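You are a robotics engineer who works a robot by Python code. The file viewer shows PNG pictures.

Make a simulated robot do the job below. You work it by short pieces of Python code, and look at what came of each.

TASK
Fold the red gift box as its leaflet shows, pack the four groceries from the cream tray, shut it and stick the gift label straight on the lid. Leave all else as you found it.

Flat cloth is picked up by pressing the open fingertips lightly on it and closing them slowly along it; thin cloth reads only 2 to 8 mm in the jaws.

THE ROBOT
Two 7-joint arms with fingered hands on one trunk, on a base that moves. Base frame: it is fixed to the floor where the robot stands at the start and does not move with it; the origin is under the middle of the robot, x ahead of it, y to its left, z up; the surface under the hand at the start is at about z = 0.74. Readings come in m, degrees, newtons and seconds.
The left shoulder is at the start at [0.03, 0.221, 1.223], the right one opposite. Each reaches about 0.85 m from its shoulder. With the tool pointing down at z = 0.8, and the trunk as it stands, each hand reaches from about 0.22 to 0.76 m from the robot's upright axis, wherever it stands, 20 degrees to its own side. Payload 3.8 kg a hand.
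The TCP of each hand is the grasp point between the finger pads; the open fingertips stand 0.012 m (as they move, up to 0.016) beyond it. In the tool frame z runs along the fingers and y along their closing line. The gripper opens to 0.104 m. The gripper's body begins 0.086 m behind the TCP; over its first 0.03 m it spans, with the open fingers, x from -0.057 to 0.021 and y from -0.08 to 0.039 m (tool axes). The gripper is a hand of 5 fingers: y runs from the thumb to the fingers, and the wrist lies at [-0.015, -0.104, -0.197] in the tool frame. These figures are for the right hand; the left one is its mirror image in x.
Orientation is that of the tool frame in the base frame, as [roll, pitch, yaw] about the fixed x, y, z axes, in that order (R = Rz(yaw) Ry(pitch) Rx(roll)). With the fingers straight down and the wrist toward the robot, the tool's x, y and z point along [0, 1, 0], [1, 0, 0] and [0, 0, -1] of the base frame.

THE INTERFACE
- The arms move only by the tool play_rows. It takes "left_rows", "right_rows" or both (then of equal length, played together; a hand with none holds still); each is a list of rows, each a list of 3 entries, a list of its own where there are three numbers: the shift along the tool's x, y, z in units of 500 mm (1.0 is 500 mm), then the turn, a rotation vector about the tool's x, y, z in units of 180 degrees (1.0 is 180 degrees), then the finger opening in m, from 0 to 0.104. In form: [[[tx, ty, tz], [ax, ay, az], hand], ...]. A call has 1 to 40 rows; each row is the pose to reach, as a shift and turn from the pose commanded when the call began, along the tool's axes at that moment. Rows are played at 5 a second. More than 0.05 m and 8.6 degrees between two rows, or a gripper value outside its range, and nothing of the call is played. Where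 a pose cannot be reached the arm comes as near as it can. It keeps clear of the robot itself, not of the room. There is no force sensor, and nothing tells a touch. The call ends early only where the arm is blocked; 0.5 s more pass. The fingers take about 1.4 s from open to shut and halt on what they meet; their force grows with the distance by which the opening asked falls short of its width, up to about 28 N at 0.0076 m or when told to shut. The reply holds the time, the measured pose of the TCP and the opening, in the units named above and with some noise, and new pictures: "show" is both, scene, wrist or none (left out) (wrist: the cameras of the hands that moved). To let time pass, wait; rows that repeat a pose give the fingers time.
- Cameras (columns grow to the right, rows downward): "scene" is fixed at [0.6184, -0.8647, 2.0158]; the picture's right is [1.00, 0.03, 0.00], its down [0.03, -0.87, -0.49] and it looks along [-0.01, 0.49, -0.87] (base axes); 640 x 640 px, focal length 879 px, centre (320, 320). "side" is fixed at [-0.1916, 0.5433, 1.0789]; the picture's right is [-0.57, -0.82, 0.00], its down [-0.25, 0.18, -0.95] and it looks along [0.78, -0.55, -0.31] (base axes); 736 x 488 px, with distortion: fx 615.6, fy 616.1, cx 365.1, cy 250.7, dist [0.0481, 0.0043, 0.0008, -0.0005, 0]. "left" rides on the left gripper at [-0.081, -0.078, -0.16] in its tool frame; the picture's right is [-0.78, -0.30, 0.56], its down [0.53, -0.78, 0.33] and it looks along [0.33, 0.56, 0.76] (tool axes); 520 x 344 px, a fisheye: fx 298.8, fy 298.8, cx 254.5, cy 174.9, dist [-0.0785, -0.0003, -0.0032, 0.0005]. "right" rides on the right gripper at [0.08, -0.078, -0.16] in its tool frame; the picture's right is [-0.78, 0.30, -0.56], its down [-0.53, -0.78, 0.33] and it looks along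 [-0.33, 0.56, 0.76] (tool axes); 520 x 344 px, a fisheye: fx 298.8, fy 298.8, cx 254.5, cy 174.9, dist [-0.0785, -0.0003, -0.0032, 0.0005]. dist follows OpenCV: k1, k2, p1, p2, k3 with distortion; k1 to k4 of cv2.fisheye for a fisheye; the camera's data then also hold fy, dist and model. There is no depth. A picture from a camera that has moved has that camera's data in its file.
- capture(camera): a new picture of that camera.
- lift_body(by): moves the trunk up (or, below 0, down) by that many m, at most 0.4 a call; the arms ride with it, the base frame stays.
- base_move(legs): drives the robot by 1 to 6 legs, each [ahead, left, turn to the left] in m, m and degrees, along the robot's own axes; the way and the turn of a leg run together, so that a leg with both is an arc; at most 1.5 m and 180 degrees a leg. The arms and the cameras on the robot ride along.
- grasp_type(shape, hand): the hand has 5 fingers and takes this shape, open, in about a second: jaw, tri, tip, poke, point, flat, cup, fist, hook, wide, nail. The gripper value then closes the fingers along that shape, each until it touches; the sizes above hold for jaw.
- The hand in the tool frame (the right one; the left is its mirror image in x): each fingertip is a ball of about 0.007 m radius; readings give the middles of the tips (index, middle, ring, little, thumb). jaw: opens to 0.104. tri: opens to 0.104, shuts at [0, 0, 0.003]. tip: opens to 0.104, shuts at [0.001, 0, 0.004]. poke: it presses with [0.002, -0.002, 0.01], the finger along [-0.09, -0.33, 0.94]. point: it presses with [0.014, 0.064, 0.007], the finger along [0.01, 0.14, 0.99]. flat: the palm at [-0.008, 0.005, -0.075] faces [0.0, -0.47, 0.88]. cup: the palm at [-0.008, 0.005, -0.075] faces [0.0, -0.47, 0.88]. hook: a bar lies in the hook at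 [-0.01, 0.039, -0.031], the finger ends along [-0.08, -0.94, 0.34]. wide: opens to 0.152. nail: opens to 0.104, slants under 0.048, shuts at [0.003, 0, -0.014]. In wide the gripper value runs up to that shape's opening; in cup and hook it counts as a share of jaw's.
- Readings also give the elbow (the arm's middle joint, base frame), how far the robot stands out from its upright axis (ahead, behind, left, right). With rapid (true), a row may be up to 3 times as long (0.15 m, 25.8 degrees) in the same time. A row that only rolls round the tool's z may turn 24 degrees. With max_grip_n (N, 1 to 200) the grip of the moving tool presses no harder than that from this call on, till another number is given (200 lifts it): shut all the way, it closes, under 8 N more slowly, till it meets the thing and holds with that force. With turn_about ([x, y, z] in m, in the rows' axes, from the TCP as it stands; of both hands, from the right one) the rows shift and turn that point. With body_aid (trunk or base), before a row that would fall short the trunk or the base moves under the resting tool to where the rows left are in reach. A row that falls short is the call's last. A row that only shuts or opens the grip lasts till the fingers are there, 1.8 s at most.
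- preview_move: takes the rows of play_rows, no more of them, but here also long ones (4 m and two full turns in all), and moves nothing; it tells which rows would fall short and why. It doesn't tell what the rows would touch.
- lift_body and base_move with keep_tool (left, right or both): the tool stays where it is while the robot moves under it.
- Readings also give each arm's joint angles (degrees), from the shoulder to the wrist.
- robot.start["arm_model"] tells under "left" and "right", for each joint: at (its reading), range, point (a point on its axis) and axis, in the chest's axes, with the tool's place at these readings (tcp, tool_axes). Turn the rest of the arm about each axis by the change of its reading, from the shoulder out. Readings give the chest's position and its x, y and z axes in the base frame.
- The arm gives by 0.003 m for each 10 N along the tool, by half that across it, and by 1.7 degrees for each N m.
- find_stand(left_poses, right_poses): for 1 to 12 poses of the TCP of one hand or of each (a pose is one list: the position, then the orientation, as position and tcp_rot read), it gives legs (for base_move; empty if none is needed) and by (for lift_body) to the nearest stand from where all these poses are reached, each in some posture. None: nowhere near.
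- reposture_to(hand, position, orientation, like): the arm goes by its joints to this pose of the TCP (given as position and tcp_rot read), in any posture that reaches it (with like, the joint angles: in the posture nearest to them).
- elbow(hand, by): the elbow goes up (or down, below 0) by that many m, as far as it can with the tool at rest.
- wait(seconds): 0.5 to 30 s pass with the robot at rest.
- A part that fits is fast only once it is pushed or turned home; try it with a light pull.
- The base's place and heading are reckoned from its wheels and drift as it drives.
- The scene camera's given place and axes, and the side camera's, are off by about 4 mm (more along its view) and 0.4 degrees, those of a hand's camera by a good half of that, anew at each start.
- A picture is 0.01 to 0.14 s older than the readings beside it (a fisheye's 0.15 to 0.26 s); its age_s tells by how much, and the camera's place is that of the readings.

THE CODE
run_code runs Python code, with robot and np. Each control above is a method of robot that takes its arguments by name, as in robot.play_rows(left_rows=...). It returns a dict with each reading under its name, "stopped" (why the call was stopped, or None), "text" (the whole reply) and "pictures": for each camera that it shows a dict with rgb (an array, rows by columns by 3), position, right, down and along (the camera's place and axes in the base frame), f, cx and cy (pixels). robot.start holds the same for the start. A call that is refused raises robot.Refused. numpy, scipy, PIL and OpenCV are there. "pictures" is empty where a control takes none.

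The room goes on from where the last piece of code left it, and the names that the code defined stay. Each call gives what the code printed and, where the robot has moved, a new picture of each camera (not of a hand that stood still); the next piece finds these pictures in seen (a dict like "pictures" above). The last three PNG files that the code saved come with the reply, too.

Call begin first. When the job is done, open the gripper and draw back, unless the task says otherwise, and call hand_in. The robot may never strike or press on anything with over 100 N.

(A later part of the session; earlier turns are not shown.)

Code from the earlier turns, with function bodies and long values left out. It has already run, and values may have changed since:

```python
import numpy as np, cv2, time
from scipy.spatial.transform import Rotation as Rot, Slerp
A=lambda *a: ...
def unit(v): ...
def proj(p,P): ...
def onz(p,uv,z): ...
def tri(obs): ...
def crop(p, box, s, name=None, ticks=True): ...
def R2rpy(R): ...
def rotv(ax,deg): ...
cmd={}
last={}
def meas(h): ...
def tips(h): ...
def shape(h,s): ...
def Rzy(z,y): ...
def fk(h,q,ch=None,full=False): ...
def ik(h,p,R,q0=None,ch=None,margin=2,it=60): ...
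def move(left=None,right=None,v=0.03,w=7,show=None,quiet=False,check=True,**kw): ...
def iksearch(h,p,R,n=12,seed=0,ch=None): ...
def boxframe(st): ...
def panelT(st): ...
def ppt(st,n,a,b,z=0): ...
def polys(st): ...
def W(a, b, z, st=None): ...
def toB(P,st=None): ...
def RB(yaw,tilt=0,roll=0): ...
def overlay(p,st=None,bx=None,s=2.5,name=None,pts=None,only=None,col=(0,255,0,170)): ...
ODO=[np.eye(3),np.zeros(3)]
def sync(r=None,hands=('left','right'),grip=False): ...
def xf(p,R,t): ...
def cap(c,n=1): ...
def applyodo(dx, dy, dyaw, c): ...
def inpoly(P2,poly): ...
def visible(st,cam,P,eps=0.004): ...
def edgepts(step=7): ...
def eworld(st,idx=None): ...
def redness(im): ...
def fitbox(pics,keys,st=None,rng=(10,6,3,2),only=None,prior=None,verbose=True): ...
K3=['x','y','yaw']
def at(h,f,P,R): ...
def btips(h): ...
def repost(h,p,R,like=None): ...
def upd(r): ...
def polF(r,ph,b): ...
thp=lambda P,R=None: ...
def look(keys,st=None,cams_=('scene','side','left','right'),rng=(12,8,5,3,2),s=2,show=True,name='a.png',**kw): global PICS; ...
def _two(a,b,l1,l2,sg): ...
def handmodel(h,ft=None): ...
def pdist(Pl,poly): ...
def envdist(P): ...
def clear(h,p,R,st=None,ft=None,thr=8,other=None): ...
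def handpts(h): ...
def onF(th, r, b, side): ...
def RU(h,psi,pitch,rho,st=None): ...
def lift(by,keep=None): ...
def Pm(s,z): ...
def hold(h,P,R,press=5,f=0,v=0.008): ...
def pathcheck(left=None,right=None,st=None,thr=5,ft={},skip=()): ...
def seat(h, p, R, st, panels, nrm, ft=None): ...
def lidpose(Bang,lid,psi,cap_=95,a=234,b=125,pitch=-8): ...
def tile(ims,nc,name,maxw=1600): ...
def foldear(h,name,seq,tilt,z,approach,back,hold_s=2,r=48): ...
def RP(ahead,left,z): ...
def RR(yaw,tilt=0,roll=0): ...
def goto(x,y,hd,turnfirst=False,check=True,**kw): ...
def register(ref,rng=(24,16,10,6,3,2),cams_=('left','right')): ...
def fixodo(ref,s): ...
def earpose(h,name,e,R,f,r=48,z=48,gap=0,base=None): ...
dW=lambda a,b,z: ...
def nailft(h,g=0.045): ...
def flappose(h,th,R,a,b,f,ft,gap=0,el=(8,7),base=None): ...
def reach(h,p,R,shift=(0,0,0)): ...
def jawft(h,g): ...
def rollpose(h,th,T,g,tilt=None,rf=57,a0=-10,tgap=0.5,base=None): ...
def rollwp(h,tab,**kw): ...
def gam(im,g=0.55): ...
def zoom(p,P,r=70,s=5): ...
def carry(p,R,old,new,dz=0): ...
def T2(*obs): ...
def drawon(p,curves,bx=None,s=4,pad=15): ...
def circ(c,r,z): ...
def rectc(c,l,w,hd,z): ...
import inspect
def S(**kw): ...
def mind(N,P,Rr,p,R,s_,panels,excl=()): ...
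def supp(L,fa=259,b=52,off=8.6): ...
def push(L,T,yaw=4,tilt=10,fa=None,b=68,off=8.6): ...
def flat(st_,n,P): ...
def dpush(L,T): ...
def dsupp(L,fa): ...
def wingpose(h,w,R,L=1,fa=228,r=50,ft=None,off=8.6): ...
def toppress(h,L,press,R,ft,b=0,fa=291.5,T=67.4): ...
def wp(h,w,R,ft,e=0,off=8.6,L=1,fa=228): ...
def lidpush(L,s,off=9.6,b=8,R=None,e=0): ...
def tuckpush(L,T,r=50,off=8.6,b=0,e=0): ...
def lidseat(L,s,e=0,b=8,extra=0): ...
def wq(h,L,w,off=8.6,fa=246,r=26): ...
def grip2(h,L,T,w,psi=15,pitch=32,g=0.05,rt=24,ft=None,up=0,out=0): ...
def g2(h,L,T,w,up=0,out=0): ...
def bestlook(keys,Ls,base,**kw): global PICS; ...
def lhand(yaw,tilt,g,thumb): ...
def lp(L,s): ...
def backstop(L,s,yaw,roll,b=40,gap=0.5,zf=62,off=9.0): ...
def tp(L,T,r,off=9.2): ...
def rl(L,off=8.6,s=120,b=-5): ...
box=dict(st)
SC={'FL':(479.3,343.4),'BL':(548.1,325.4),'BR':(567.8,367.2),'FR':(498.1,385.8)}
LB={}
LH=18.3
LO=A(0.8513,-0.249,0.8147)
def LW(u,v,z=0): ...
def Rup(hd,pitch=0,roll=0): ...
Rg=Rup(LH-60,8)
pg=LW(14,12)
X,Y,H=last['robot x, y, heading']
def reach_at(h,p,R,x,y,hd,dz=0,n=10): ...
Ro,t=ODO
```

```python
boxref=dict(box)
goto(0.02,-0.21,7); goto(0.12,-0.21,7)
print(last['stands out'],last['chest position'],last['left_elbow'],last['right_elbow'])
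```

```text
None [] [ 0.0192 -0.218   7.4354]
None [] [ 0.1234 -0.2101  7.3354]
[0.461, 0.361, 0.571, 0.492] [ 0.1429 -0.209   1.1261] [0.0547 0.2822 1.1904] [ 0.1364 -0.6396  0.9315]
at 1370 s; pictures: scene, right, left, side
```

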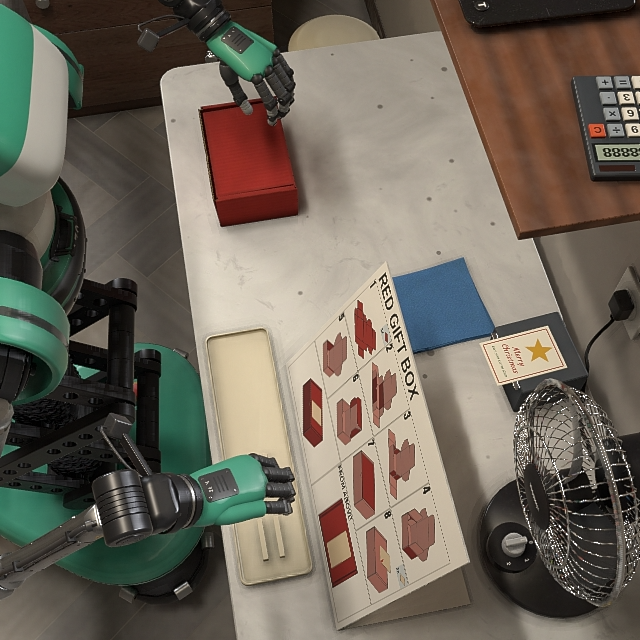

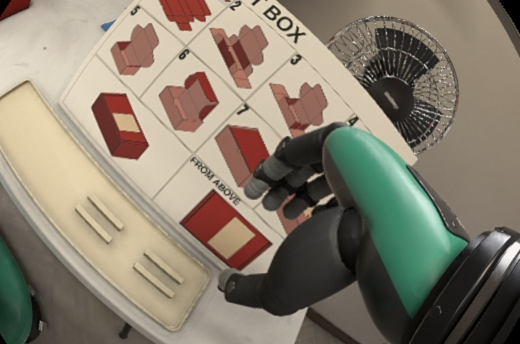

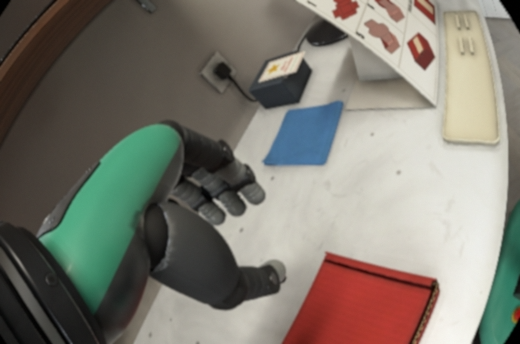

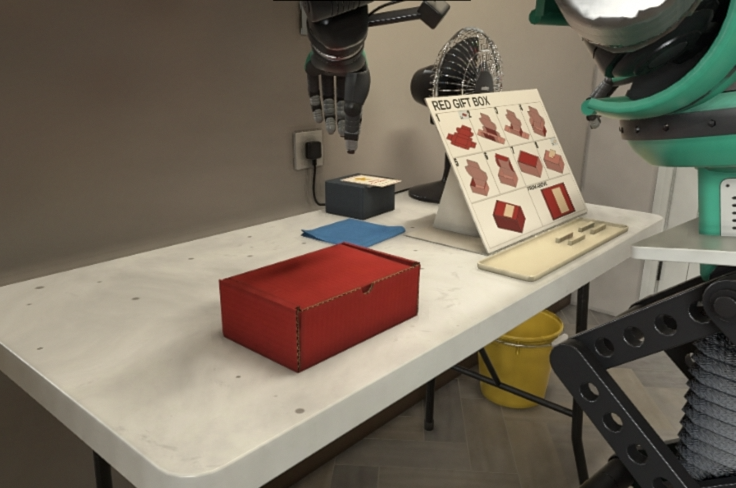

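```python
ps=cap('scene',2); pd=cap('side',2)
k=tri([(ps,(138,288)),(pd,(552,362))]); print(k)
def edge_d(P): 
    a=A(0.249,0.42); d=unit(A(0.4953-0.249,-0.6523-0.42,0))[:2]; n=A(-d[1],d[0]); return float(np.dot(A(P)[:2]-a,n))
print(edge_d(k[0]))
X,Y,H=last['robot x, y, heading']
for x,y in [(0.1234,-0.21),(0.17,-0.21),(0.18,-0.25)]:
    print(x,y,reach_at('left',pg,Rg,x,y,H),reach_at('left',pg-Rg[:,2]*0.08,Rg,x,y,H))
```

```text
(array([ 0.2651, -0.0652,  0.7017]), [0.0018535352326468672, 0.0018535352326468537])
-0.09288651911272278
0.1234 -0.21 [[64, -10, -32, 39, 40, -49, 151], [71, -3, -60, 39, -117, 42, -20], [100, -9, -145, 39, -7, 18, -45], [60, -21, -2, 39, 15, -54, 140]] [[50, 6, -35, 72, 40, -60, 161], [60, 16, -55, 72, -127, 51, -9], [114, 6, -145, 72, -2, 4, -53], [113, 7, -143, 72, 161, -4, 142]]
0.17 -0.21 [[52, -4, -34, 62, 34, -56, 160], [62, 6, -57, 62, -131, 48, -8], [109, -3, -145, 62, -13, 6, -37], [45, -21, -7, 62, 13, -63, 143]] [[42, 11, -36, 87, 37, -63, 167], [51, 19, -50, 87, -135, 56, -4], [118, 10, -145, 87, 5, -4, -60], [31, -21, -4, 87, 11, -76, 137]]
0.18 -0.25 [[49, 3, -35, 69, 38, -58, 160], [59, 13, -55, 69, -129, 50, -9], [111, 3, -145, 69, 0, 4, -54], [111, 4, -143, 69, 161, -4, 143]] [[41, 18, -36, 91, 43, -62, 166], [48, 26, -48, 91, -131, 56, -7], [119, 17, -145, 91, 0, -4, -61], [29, -21, 2, 91, 12, -80, 132]]
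at 1370 s; pictures: none, as the robot has not moved
```

```python
goto(0.165,-0.235,7.3)
for P in [A(0.62,0.10,0.98),A(0.68,0.05,0.95),A(0.72,0.02,0.92),pg-Rg[:,2]*0.15+A(0,0,0.05)]:
    print(np.round(P,3),[np.round(q).astype(int).tolist() for q in iksearch('left',P,Rg,n=14)][:5])
print(last['left_joint angles'])
```

```text
None [] [ 0.1601 -0.2404  7.3354]
[0.62 0.1  0.98] [[17, 114, -21, 121, 142, -31, 127], [-21, 79, 35, 121, -76, 57, -29], [121, 97, -111, 121, -70, 51, -32], [10, 123, -19, 121, 162, -27, 112], [26, 20, 26, 121, 61, -113, 143]]
[0.68 0.05 0.95] [[38, 72, -27, 115, 91, -55, 160], [-25, 111, 21, 115, -55, 27, -34], [122, 80, -120, 115, -73, 38, -24], [142, 76, -143, 115, 113, -33, 153], [33, 2, 20, 115, 39, -113, 134]]
[0.72 0.02 0.92] [[44, 60, -34, 108, 81, -58, 161], [42, 58, -31, 108, -100, 60, -19], [125, 66, -130, 108, -68, 27, -24], [135, 60, -145, 108, 124, -21, 149], [39, -16, 27, 108, 17, -111, 118]]
[ 0.75  -0.134  0.886] [[40, 25, -31, 105, 47, -71, 170], [49, 36, -45, 105, -126, 62, -2], [125, 33, -139, 105, -111, 10, 42], [29, -21, 3, 105, 13, -93, 133], [129, 28, -145, 105, 56, -5, -120]]
[61.2, 113.7, -52.1, 138.5, 119.5, -30.2, -23.0]
at 1372 s; pictures: scene, right, left, side
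```

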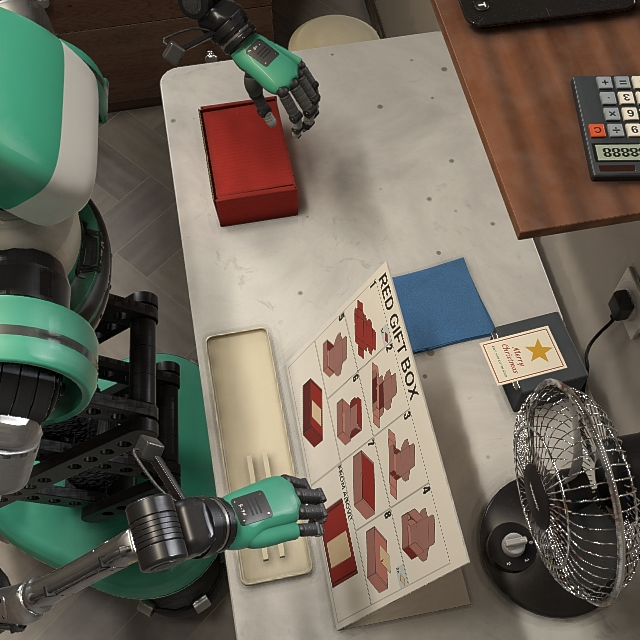

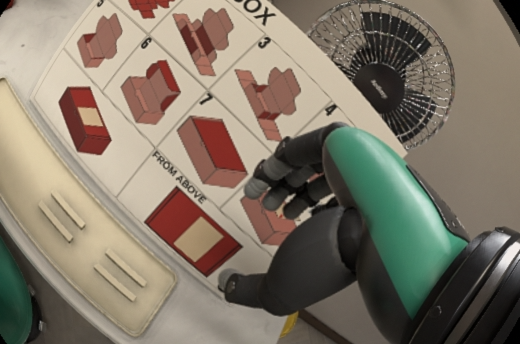

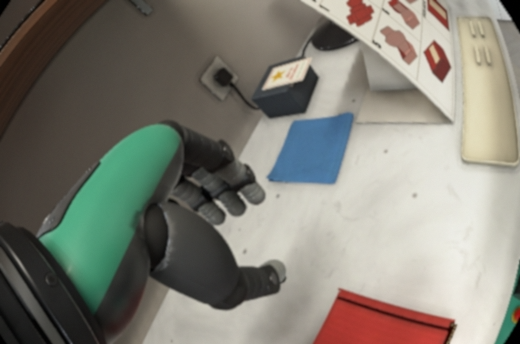

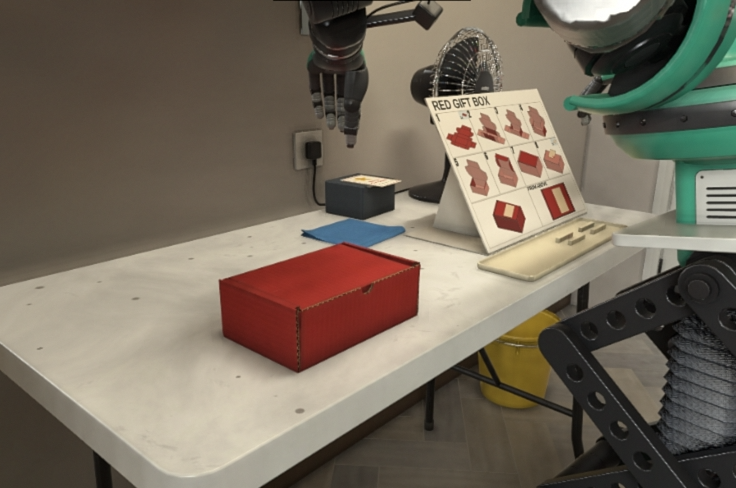

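```python
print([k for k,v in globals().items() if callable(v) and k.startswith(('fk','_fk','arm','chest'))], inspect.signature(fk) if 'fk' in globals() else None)
PS=A(0.66,0.10,1.02)
q1,e=ik('left',PS,Rg,A([42,62,-32,112,-98,58,-19.])); print(np.round(q1),e)
q0=A(last['left_joint angles'])
for t_ in np.linspace(0,1,9):
    o_=fk('left',q0+(q1-q0)*t_); p,R=o_[0],o_[1]; print(np.round(p,3),clear('left',p,R,box,thr=50))
```

```text
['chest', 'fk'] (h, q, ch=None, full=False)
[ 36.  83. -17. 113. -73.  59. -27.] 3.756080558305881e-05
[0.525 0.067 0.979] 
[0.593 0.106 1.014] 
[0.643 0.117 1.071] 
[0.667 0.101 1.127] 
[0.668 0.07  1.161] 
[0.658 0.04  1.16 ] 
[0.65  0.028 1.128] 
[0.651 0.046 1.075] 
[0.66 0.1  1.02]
at 1372 s; pictures: none, as the robot has not moved
```

```python
repost('left',PS,Rg,like=q1)
pv1=pg-Rg[:,2]*0.14+LW(0,60,60)-LO
Lp=[(pv1,Rg,0.03)]
pathcheck(left=Lp,thr=30)
move(left=Lp)
upd(robot.wait(seconds=0.7))
pl1=cap('left',4)
print(last['left_elbow'])
LBL=np.array([LB[k] for k in ('FL','BL','BR','FR')])
drawon(pl1,[np.vstack([LBL,LBL[:1]])],None,3,pad=60).save('a.png') if True else None
```

```text
None []
L p [0.6583 0.0999 1.0202] rpy [ -98.2    0.2 -132.1] g 0.0389 err mm [-1.7 -0.1  0.2] deg [ 0.3  0.  -0.4] J [34, 84, -16, 113, -73, 59, -28]
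check left {}
L p [ 0.737  -0.0842  0.8959] rpy [ -98.2    0.2 -131.8] g 0.0308 err mm [-1.4 -0.2  1.7] deg [ 0.3  0.  -0.1] J [48, 45, -43, 108, -118, 60, -6]
[0.3227 0.1988 0.9577]
at 1379 s; pictures: scene, left, side, a.png
```

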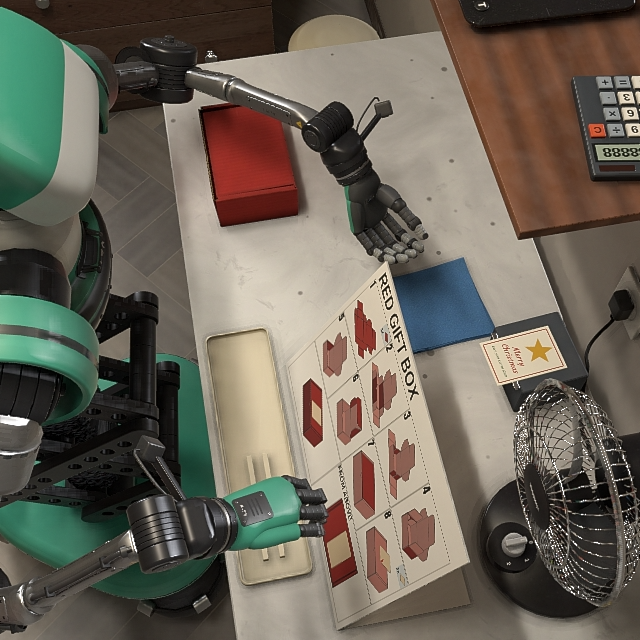

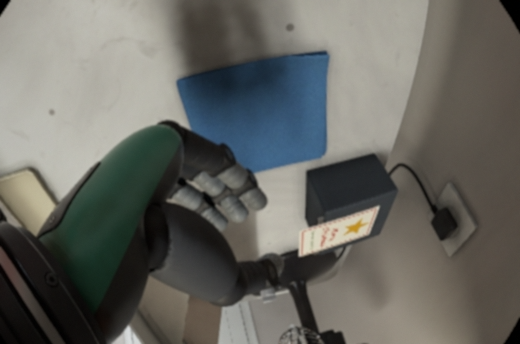

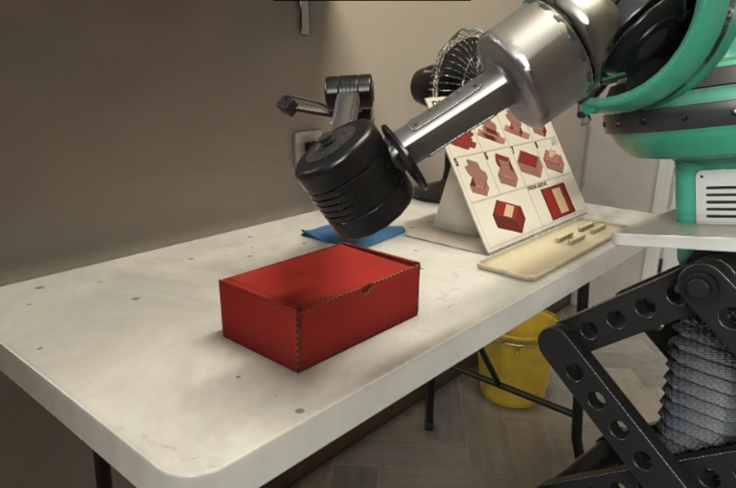

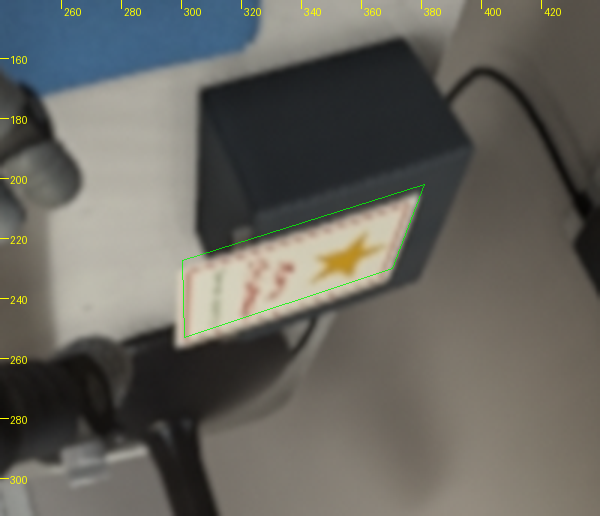

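```python
LP=[pl1]
for P,R in [(LW(20,60,70),Rup(LH-62,14)),(LW(-10,75,25),Rup(LH-60,8)),(LW(-30,70,60),Rup(LH-55,10))]:
    pathcheck(left=[(P,R)],thr=30)
    move(left=[(P,R)],v=0.015); upd(robot.wait(seconds=0.8)); LP.append(cap('left',4)); print(last['left_elbow'])
tile([drawon(p,[np.vstack([LBL,LBL[:1]])],None,4,pad=30) for p in LP],2,'a.png')
```

```text
check left {}
L p [ 0.852  -0.1847  0.8852] rpy [-103.7   -0.1 -133.5] g 0.031 err mm [0.6 1.1 0.5] deg [-0.3 -0.1  0.2] J [67, 16, -52, 71, -122, 64, -11]
[0.4362 0.0767 0.9801]
check left {}
L p [ 0.8189 -0.1808  0.84  ] rpy [ -98.1   -0.2 -131.9] g 0.031 err mm [0.7 0.1 0.3] deg [-0.1  0.2 -0.2] J [57, 22, -52, 82, -127, 54, -7]
[0.3989 0.1042 0.9417]
check left {}
L p [ 0.7999 -0.1911  0.8748] rpy [-100.2    0.1 -126.9] g 0.031 err mm [-0.9  0.8  0.1] deg [ 0.2  0.1 -0.2] J [58, 22, -53, 91, -134, 62, 7]
[0.3995 0.1018 0.9474]
at 1386 s; pictures: scene, left, side, a.png
```

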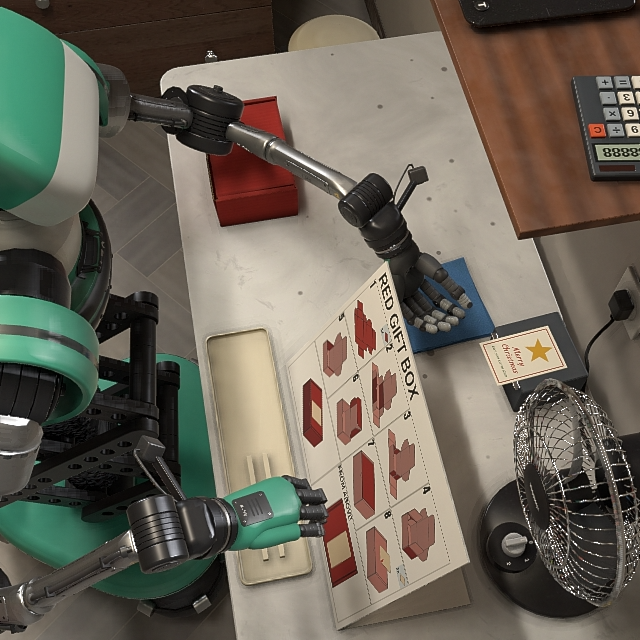

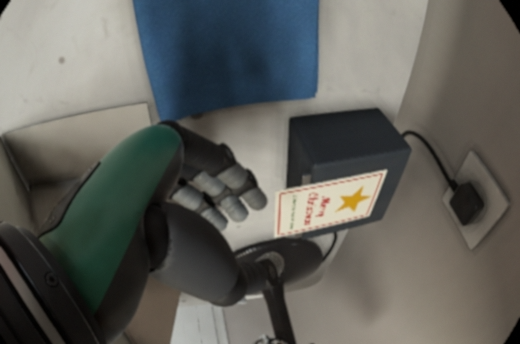

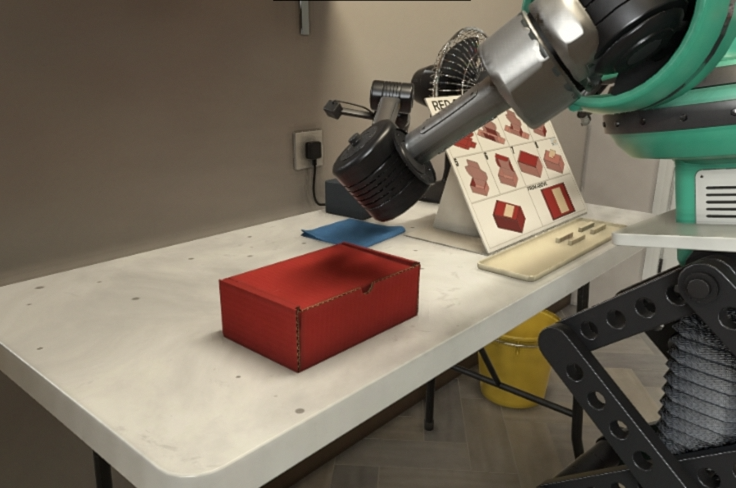

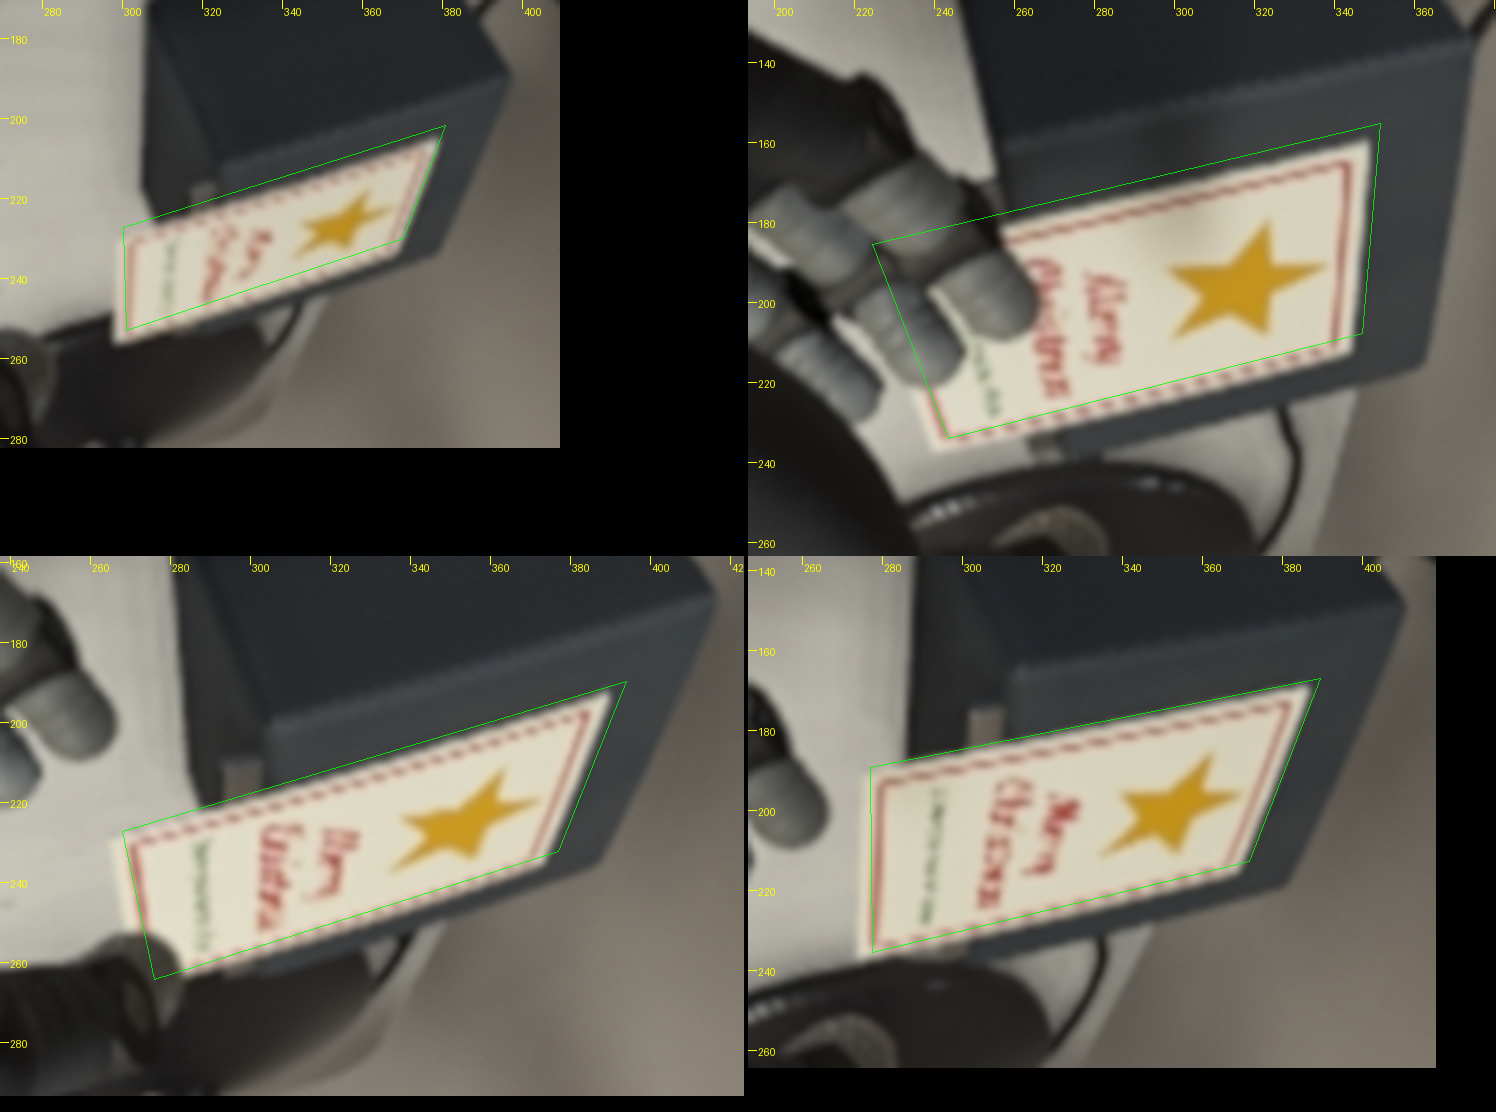

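```python
import cv2
from scipy.optimize import least_squares
from scipy.ndimage import map_coordinates, gaussian_filter
from PIL import Image
ps=cap('scene',8)
LL,LWd=0.1147,0.0754
def samp(img,uv): return np.stack([map_coordinates(img[...,c],[uv[:,1],uv[:,0]],order=1,mode='nearest') for c in range(img.shape[2])],1)
gu,gv=np.meshgrid(np.linspace(-LL/2+0.0015,LL/2-0.0015,112),np.linspace(-LWd/2+0.0015,LWd/2-0.0015,73),indexing='ij'); GU,GV=gu.ravel(),gv.ravel()
Hs=cv2.getPerspectiveTransform(np.float32([[-LL/2,LWd/2],[LL/2,LWd/2],[LL/2,-LWd/2],[-LL/2,-LWd/2]])*1000,np.float32([SC[k] for k in ('FL','BL','BR','FR')])-np.float32(0.0))
uv=cv2.perspectiveTransform(np.float32(np.stack([GU,GV],1)*1000)[None],Hs)[0]
TEX=samp(ps['rgb'].astype(float),uv).reshape(112,73,3)
Image.fromarray(np.uint8(TEX[::-1,::-1])).resize((73*6,112*6),Image.BICUBIC).save('b.png')
def lpts(c,R,k=0,u0=-LL/2+0.014,U=None,V=None):
    U=GU if U is None else U; V=GV if V is None else V
    d=U-u0; 
    if abs(k)<1e-6: x,z=d,0*d
    else: x,z=np.sin(k*d)/k,-(1-np.cos(k*d))/k
    return c+np.stack([x+u0,V,z],1)@R.T
def feat(rgb): 
    s=rgb.sum(1)+1; return np.stack([rgb[:,1]/s,rgb[:,2]/s],1)
def fitlabel(pics,c,R,k=0,free='xyzh',sig=(2.5,1.3,0.7),verbose=True,mask=None):
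    for sg in sig:
        ims=[gaussian_filter(p['rgb'].astype(float),(sg,sg,0)) for p in pics]
        ms=[];ts=[]
        for p,im in zip(pics,ims):
            uv=proj(p,lpts(c,R,k)); v=samp(im,uv); g=uv.reshape(112,73,2)
            su=np.median(np.linalg.norm(np.diff(g,axis=0),axis=2)); sv=np.median(np.linalg.norm(np.diff(g,axis=1),axis=2))
            T_=gaussian_filter(TEX,(max(sg/su,0.3),max(sg/sv,0.3),0),mode='nearest').reshape(-1,3)
            m=(v[:,0]>0.72*np.percentile(v[:,0],85))&(uv[:,0]>2)&(uv[:,1]>2)&(uv[:,0]<im.shape[1]-3)&(uv[:,1]<im.shape[0]-3)
            if mask is not None: m&=mask
            ms.append(m); ts.append(feat(T_)[m])
        def un(x):
            d=dict(zip(free,x)); return c+A(d.get('x',0),d.get('y',0),d.get('z',0))/1000,R@Rot.from_rotvec(np.radians([d.get('r',0),d.get('p',0),d.get('h',0)])).as_matrix(),k+d.get('k',0)
        def f(x):
            P=lpts(*un(x)); out=[]
            for p,im,m,t_ in zip(pics,ims,ms,ts):
                v=feat(samp(im,proj(p,P[m]))); out.append(((v-v.mean(0))/v.std(0)-(t_-t_.mean(0))/t_.std(0)).ravel())
            return np.concatenate(out)
        r=least_squares(f,np.zeros(len(free)),diff_step=None,x_scale=1.0,jac=lambda x:np.stack([(f(x+0.2*e)-f(x-0.2*e))/0.4 for e in np.eye(len(x))],1),loss='soft_l1',f_scale=0.5,max_nfev=25)
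        c,R,k=un(r.x)
    if verbose: print('label c',np.round(c,4),'rpy',np.round(Rot.from_matrix(R).as_euler('xyz',degrees=True),1),'k',round(k,2),'rms',round(float(np.sqrt(np.mean(r.fun**2))),3),[int(m.sum()) for m in ms])
    return c,R,k
def loutline(c,R,k=0):
    t_=np.linspace(-1,1,12); U=np.r_[t_,np.ones(12),-t_,-np.ones(12)]*LL/2; V=np.r_[np.ones(12),-t_,-np.ones(12),t_]*LWd/2
    return lpts(c,R,k,U=U,V=V)
c0=LBL.mean(0); R0=rotv([0,0,1],LH)
lc,lR,_=fitlabel(LP,c0,R0)
fitlabel(LP,lc,lR,free='xyzhrp')
for p in LP: fitlabel([p],lc,lR,free='xyh')
fitlabel([ps],c0,R0,free='xyh'); print(np.round(c0,4))
tile([drawon(p,[loutline(lc,lR)],None,4,pad=30) for p in LP],2,'a.png')
```

```text
label c [ 0.9046 -0.2359  0.8153] rpy [ 0.   0.  18.3] k 0 rms 0.364 [8100, 6996, 7630, 8003]
label c [ 0.9048 -0.2362  0.815 ] rpy [-0.8 -0.4 18.5] k 0 rms 0.363 [7981, 6975, 7504, 7895]
label c [ 0.9071 -0.2393  0.8153] rpy [ 0.   0.  18.4] k 0 rms 0.28 [8173]
label c [ 0.9049 -0.2369  0.8153] rpy [ 0.  0. 18.] k 0 rms 0.195 [7021]
label c [ 0.9032 -0.2345  0.8153] rpy [ 0.   0.  18.2] k 0 rms 0.271 [7891]
label c [ 0.9042 -0.2344  0.8153] rpy [ 0.   0.  18.5] k 0 rms 0.245 [8168]
label c [ 0.9066 -0.2301  0.8147] rpy [ 0.   0.  18.3] k 0 rms 0.037 [8175]
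[ 0.9058 -0.2309  0.8147]
at 1386 s; pictures: b.png, a.png
```

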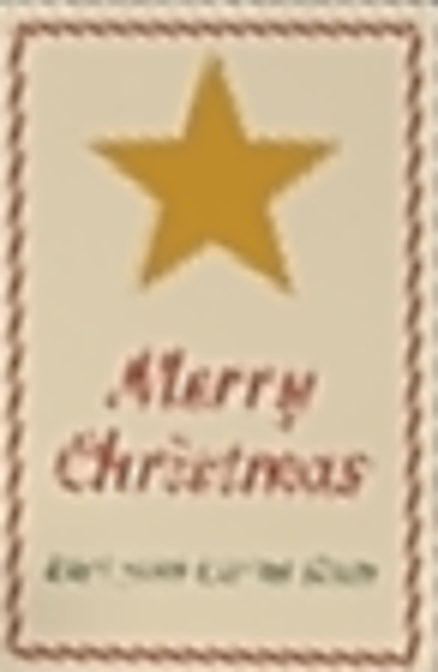

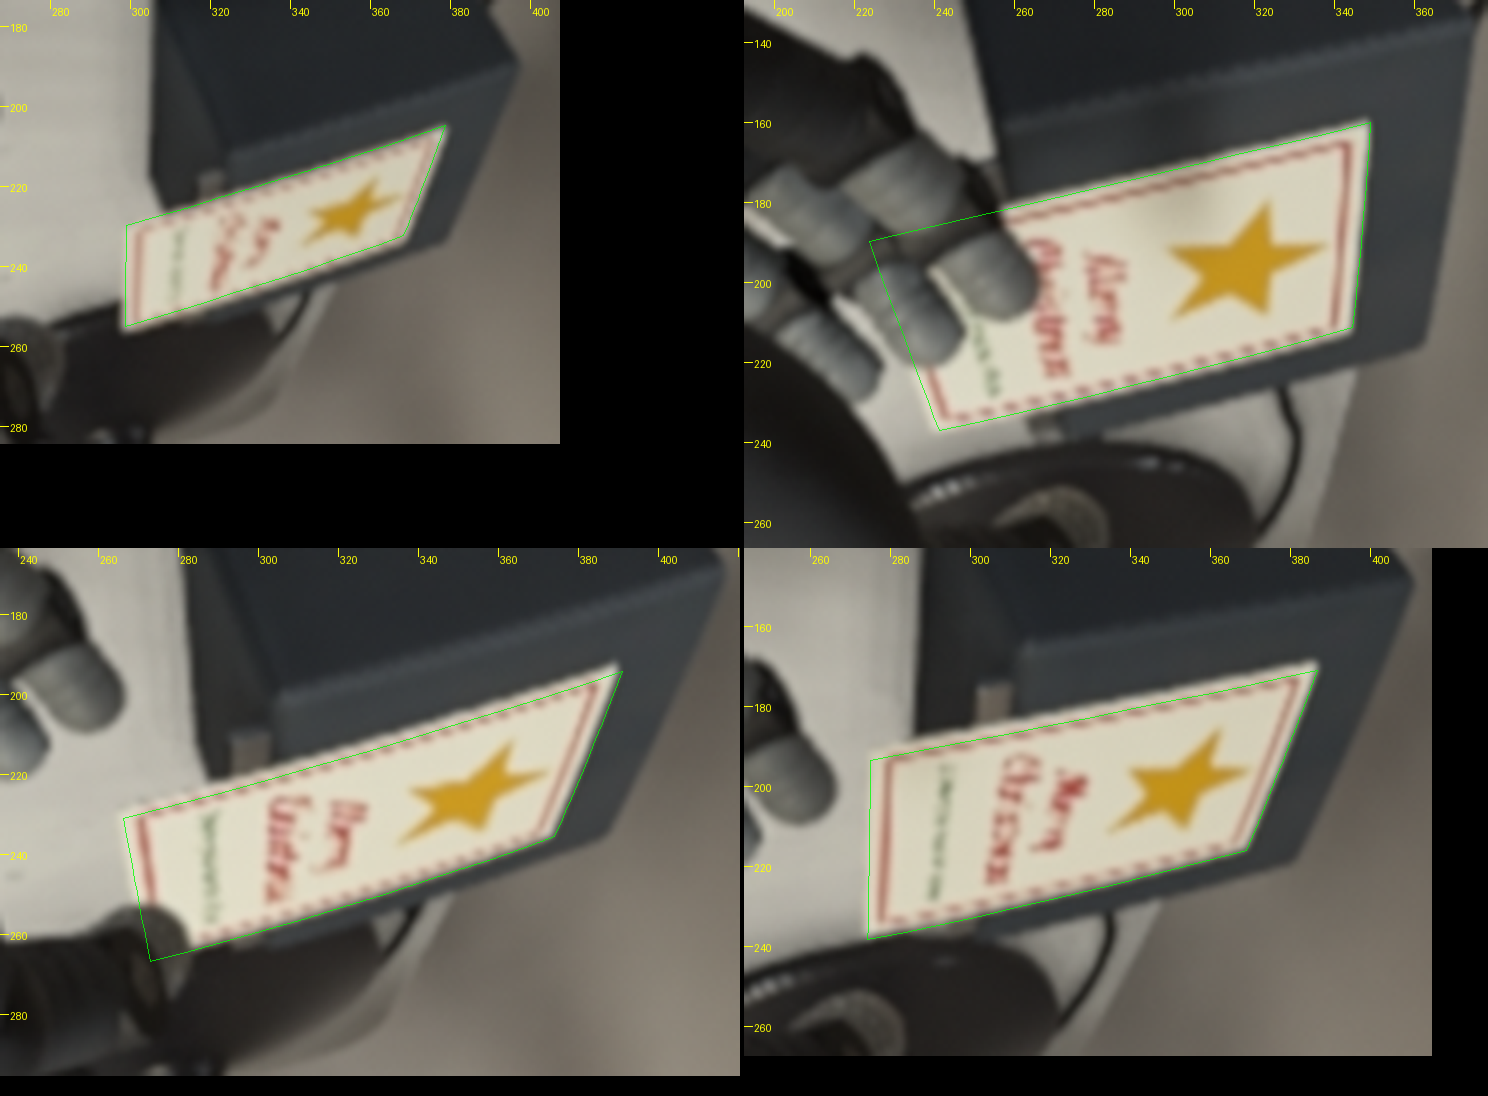

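```python
LO=lc+lR@A(-LL/2,0,0); print(LO)
def toL(P): return np.round((A(P)-LO)@rotv([0,0,1],LH)*1000,1)
for nm,a_,b_ in [('bar front',(302,175.3),(293.4,210.3)),('bar back',(310,174.3),(302.6,208.5)),('disp corner',(312.3,164.5),(305,199.5))]:
    print(nm,toL(onz(LP[3],a_,0.8145)),toL(onz(LP[2],b_,0.8145)),toL(tri([(LP[3],a_),(LP[2],b_)])[0]))
print('disp foot',toL(onz(LP[3],(289,122),0.7405)))
for ang in (60,70,50):
    R=Rup(LH-ang,6); p=LW(12,10)
    print(ang,toL(p+jawft('left',0.0)@R.T).tolist())
N_,P_,R_=handmodel('left',jawft('left',0.026)); Q=LW(12,10)+P_@Rup(LH-60,6).T
print('lowest',((Q[:,2]-R_).min()-0.7405)*1000)
```

```text
[ 0.8502 -0.2539  0.8153]
bar front [23.5 54.  -0.8] [22.9 56.4 -0.8] [24.2 50.9 -4. ]
bar back [30.7 53.5 -0.8] [30.3 55.4 -0.8] [31.6 50.6 -3.6]
disp corner [31.7 64.9 -0.8] [32.  66.4 -0.8] [33.3 61.1 -4.4]
disp foot [ 33.4  54.7 -74.8]
60 [[18.8, 10.1, -6.9], [4.1, 1.7, -7.4], [-11.8, -2.8, -8.0], [-30.8, 0.2, -7.7], [13.6, 7.2, 6.7]]
70 [[18.8, 9.0, -6.9], [2.8, 3.2, -7.4], [-13.7, 1.6, -8.0], [-31.9, 7.7, -7.7], [13.1, 7.0, 6.7]]
50 [[18.7, 11.3, -6.9], [5.7, 0.4, -7.4], [-9.2, -6.7, -8.0], [-28.4, -7.1, -7.7], [14.1, 7.5, 6.7]]
lowest 26.258409129890858
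at 1386 s; pictures: none, as the robot has not moved
```

```python
Rg=Rup(LH-53,5); pg=LW(8.5,12,0.6)
print(toL(pg+jawft('left',0)@Rg.T).tolist(),clear('left',pg,Rg,box,thr=70),reach('left',pg,Rg))
pre=pg-Rg[:,2]*0.05+LW(-5,12,0)-LO
Lp=[(pre+A(0,0,0.02),Rg,0.026),(pre-A(0,0,0.004),Rg,0.026)]
pathcheck(left=Lp+[(pg,Rg)],thr=40,ft={'left':jawft('left',0.026)})
move(left=Lp,v=0.012); upd(robot.wait(seconds=0.7))
p_=cap('left',3); c2,R2,_=fitlabel([p_],lc,lR,free='xyh')
eL=cmd['left'][0]-meas('left')[0]; print(eL,toL(tips('left')).tolist(),last['left_elbow'])
move(left=[(pg+LW(-8,0,0)-LO+eL,Rg)],v=0.006); upd(robot.wait(seconds=0.7))
p2_=cap('left',3); print(toL(tips('left')).tolist(),last['left_elbow']); fitlabel([p2_],lc,lR,free='xyh')
tile([drawon(p,[loutline(lc,lR)],None,4,pad=50) for p in (p_,p2_)],2,'a.png')
```

```text
[[15.3, 12.9, -6.2], [1.7, 2.7, -6.7], [-13.5, -3.7, -7.4], [-32.7, -3.1, -7.3], [10.4, 9.5, 7.4]] table:middle1+24,middle2+25,ring1+28 | leaflet:flange+27 ([58, 9, -56, 68, -140, 46, 4], 0.0)
check left {'leaflet': (27, 'flange+27', '16/16'), 'table': (26, 'middle1+26,middle2+27,ring1+27', '10/16')}
L p [ 0.8053 -0.2018  0.8163] rpy [ -95.3    0.3 -124.6] g 0.0271 err mm [ 0.3 -0.1  0. ] deg [0.4 0.1 0.1] J [51, 20, -55, 86, -142, 49, 8]
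label c [ 0.9057 -0.2356  0.8153] rpy [ 0.   0.  18.7] k 0 rms 0.319 [8161]
[-0.0003  0.0001 -0.0003] [[-20.4, 65.5, -18.7], [-33.5, 55.3, -19.4], [-48.3, 48.6, -19.7], [-69.0, 48.4, -20.6], [-23.7, 59.5, 21.8]] [0.3803 0.0934 0.921 ]
L p [ 0.8474 -0.2412  0.816 ] rpy [ -95.2    0.2 -124.6] g 0.0271 err mm [0.8 1.1 0.4] deg [0.3 0.1 0.1] J [60, 11, -60, 70, -140, 46, 8]
[[6.9, 14.8, -19.3], [-6.1, 4.7, -20.0], [-21.0, -1.9, -20.3], [-41.7, -2.2, -21.2], [3.7, 8.9, 21.2]] [0.4199 0.0485 0.9431]
label c [ 0.9057 -0.236   0.8153] rpy [ 0.   0.  18.2] k 0 rms 0.253 [7392]
at 1392 s; pictures: scene, left, side, a.png
```

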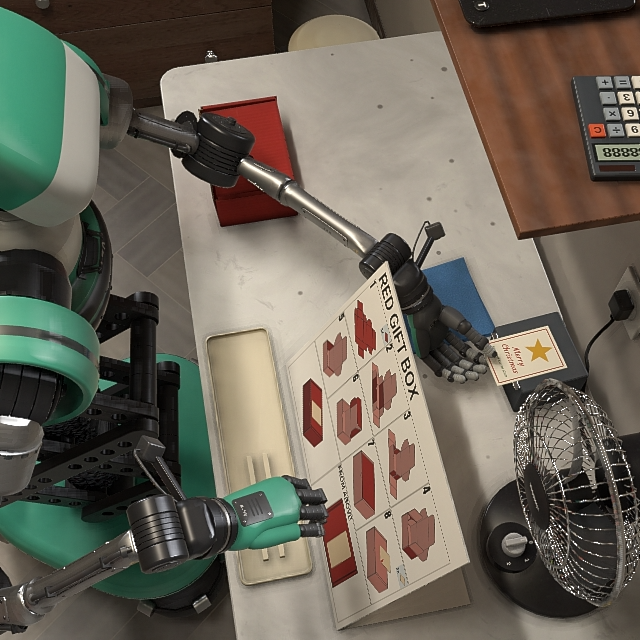

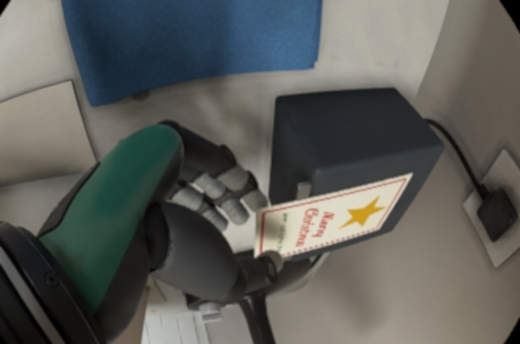

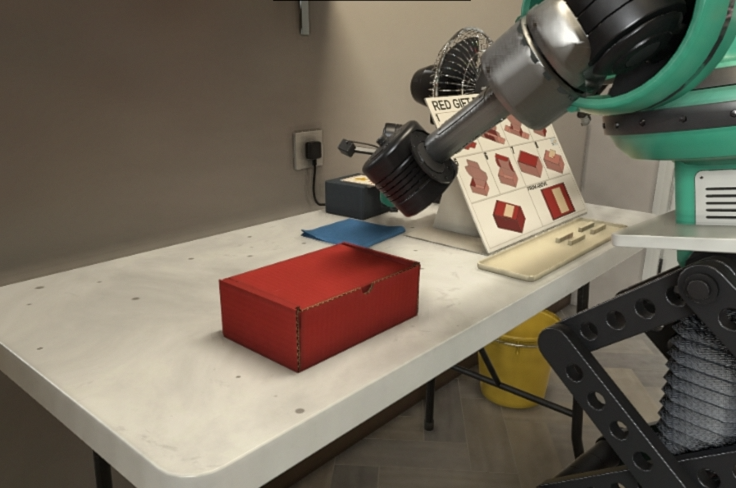

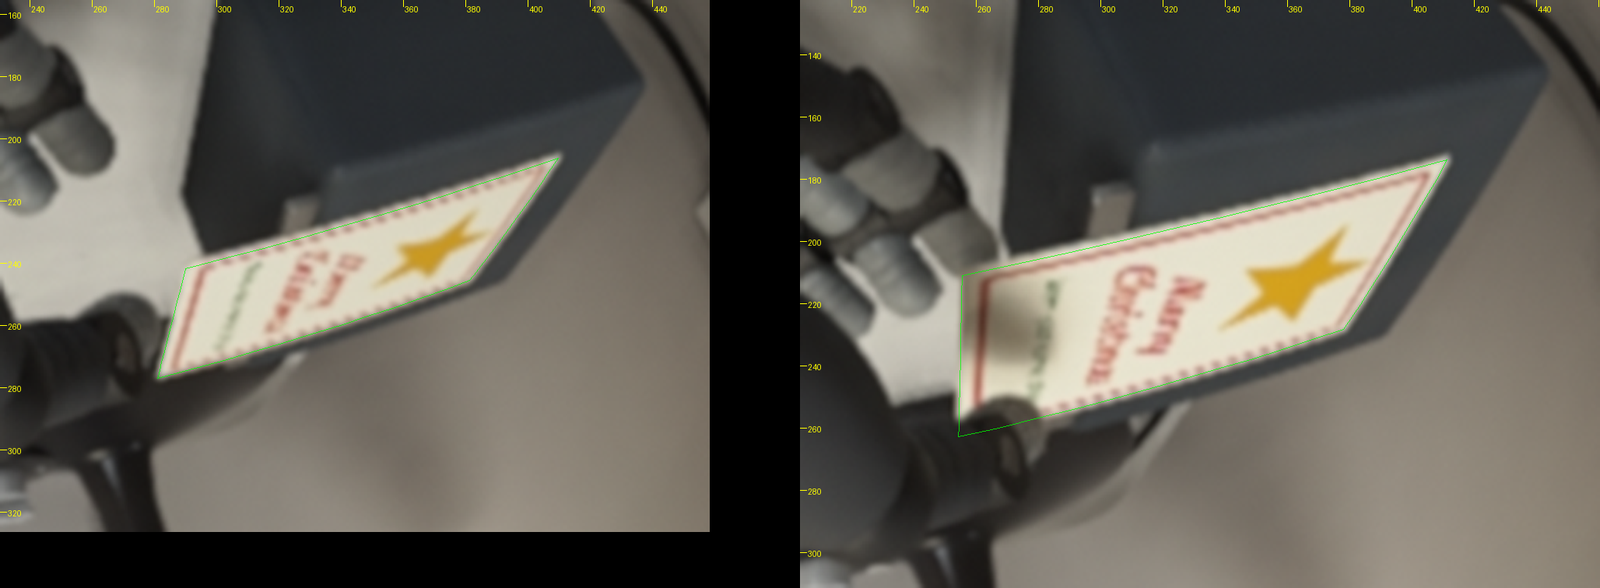

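```python
move(left=[(cmd['left'][0]+LW(8.7,0,0)-LO,Rg)],v=0.003); print(toL(tips('left')).tolist())
move(left=[(cmd['left'][0],Rg,0.01)],max_grip_n=12); print(toL(tips('left')).tolist())
move(left=[(cmd['left'][0],Rg,0.0)]); upd(robot.wait(seconds=0.8)); print(toL(tips('left')).tolist())
p_=cap('left',3); ps=cap('scene',3); fitlabel([p_,ps],lc,lR,free='xyzh')
tile([drawon(p_,[loutline(lc,lR)],None,4,pad=50),crop(ps,(430,290,600,420),5)],2,'a.png')
```

```text
L p [ 0.8545 -0.2409  0.8151] rpy [ -95.2    0.2 -124.6] g 0.0271 err mm [-0.4 -1.4 -0.5] deg [0.3 0.1 0.1] J [60, 10, -59, 68, -139, 45, 6]
[[14.0, 12.9, -20.2], [1.0, 2.8, -20.9], [-13.9, -3.9, -21.2], [-34.6, -4.2, -22.1], [10.8, 7.0, 20.3]]
L p [ 0.8549 -0.2389  0.8148] rpy [ -95.2    0.2 -124.7] g 0.0096 err mm [ 0.   0.6 -0.8] deg [0.3 0.1 0. ] J [60, 10, -59, 68, -139, 45, 6]
[[15.4, 15.2, -8.7], [1.9, 4.7, -11.7], [-12.6, -2.5, -13.4], [-33.1, -1.6, -13.7], [12.1, 11.0, 8.4]]
L p [ 0.8548 -0.2387  0.8148] rpy [ -95.2    0.2 -124.7] g 0.0001 err mm [-0.1  0.8 -0.8] deg [0.3 0.1 0. ] J [60, 10, -59, 68, -139, 45, 6]
[[14.9, 14.7, -6.7], [1.4, 4.0, -7.7], [-11.6, -3.8, -2.8], [-32.2, -3.9, -3.9], [11.4, 10.7, 2.9]]
label c [ 0.9038 -0.2309  0.8185] rpy [ 0.   0.  19.4] k 0 rms 0.467 [6885, 7399]
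at 1396 s; pictures: scene, left, side, a.png
```

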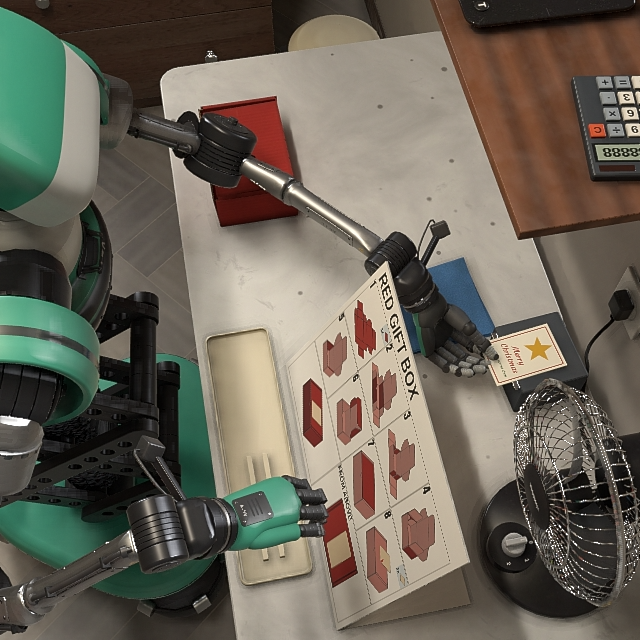

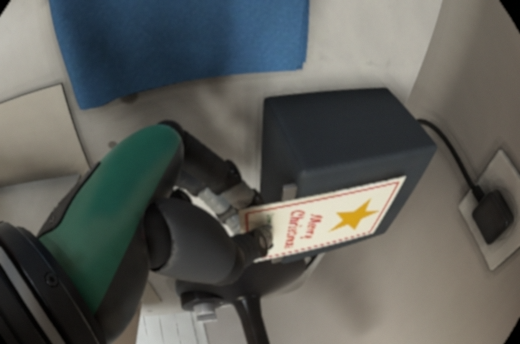

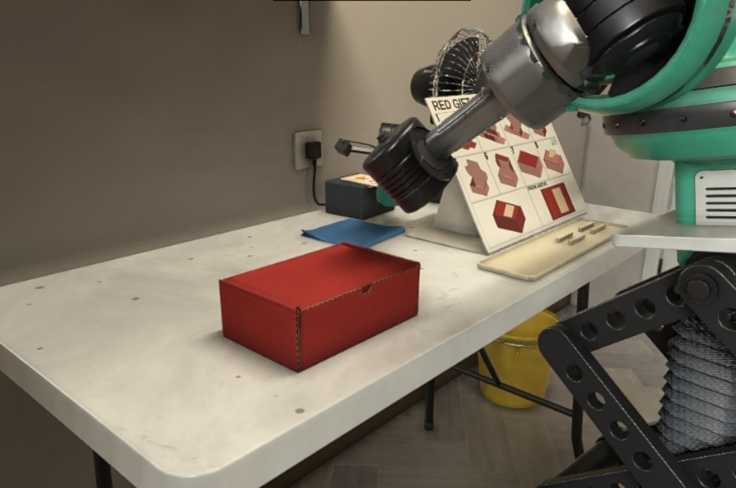

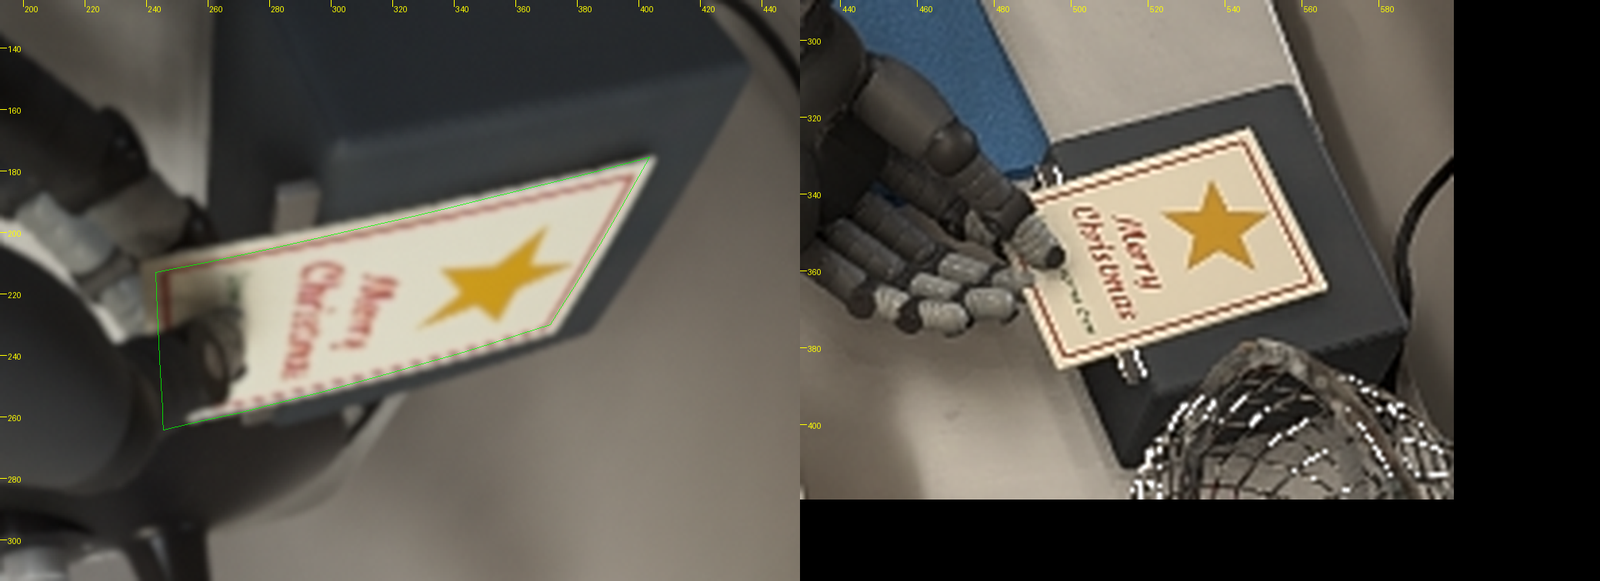

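```python
p0=cmd['left'][0].copy()
move(left=[(p0+LW(0,3,10)-LO,)],v=0.002); upd(robot.wait(seconds=0.5))
p_=cap('left',2); ps=cap('scene',2)
c3,R3,_=fitlabel([p_],lc+LW(0,3,12)-LO,lR,free='xyzhrp')
tile([drawon(p_,[loutline(c3,R3)],None,4,pad=50),crop(ps,(430,290,600,420),5)],2,'a.png')
```

```text
L p [ 0.8548 -0.2368  0.8259] rpy [ -95.    -0.2 -124.8] g 0.0008 err mm [ 0.9 -0.1  0.3] deg [-0.2  0.1 -0.1] J [61, 11, -59, 70, -138, 46, 6]
label c [ 0.9027 -0.2331  0.8254] rpy [-2.4 -1.6 18.7] k 0 rms 0.228 [6912]
at 1398 s; pictures: scene, left, side, a.png
```

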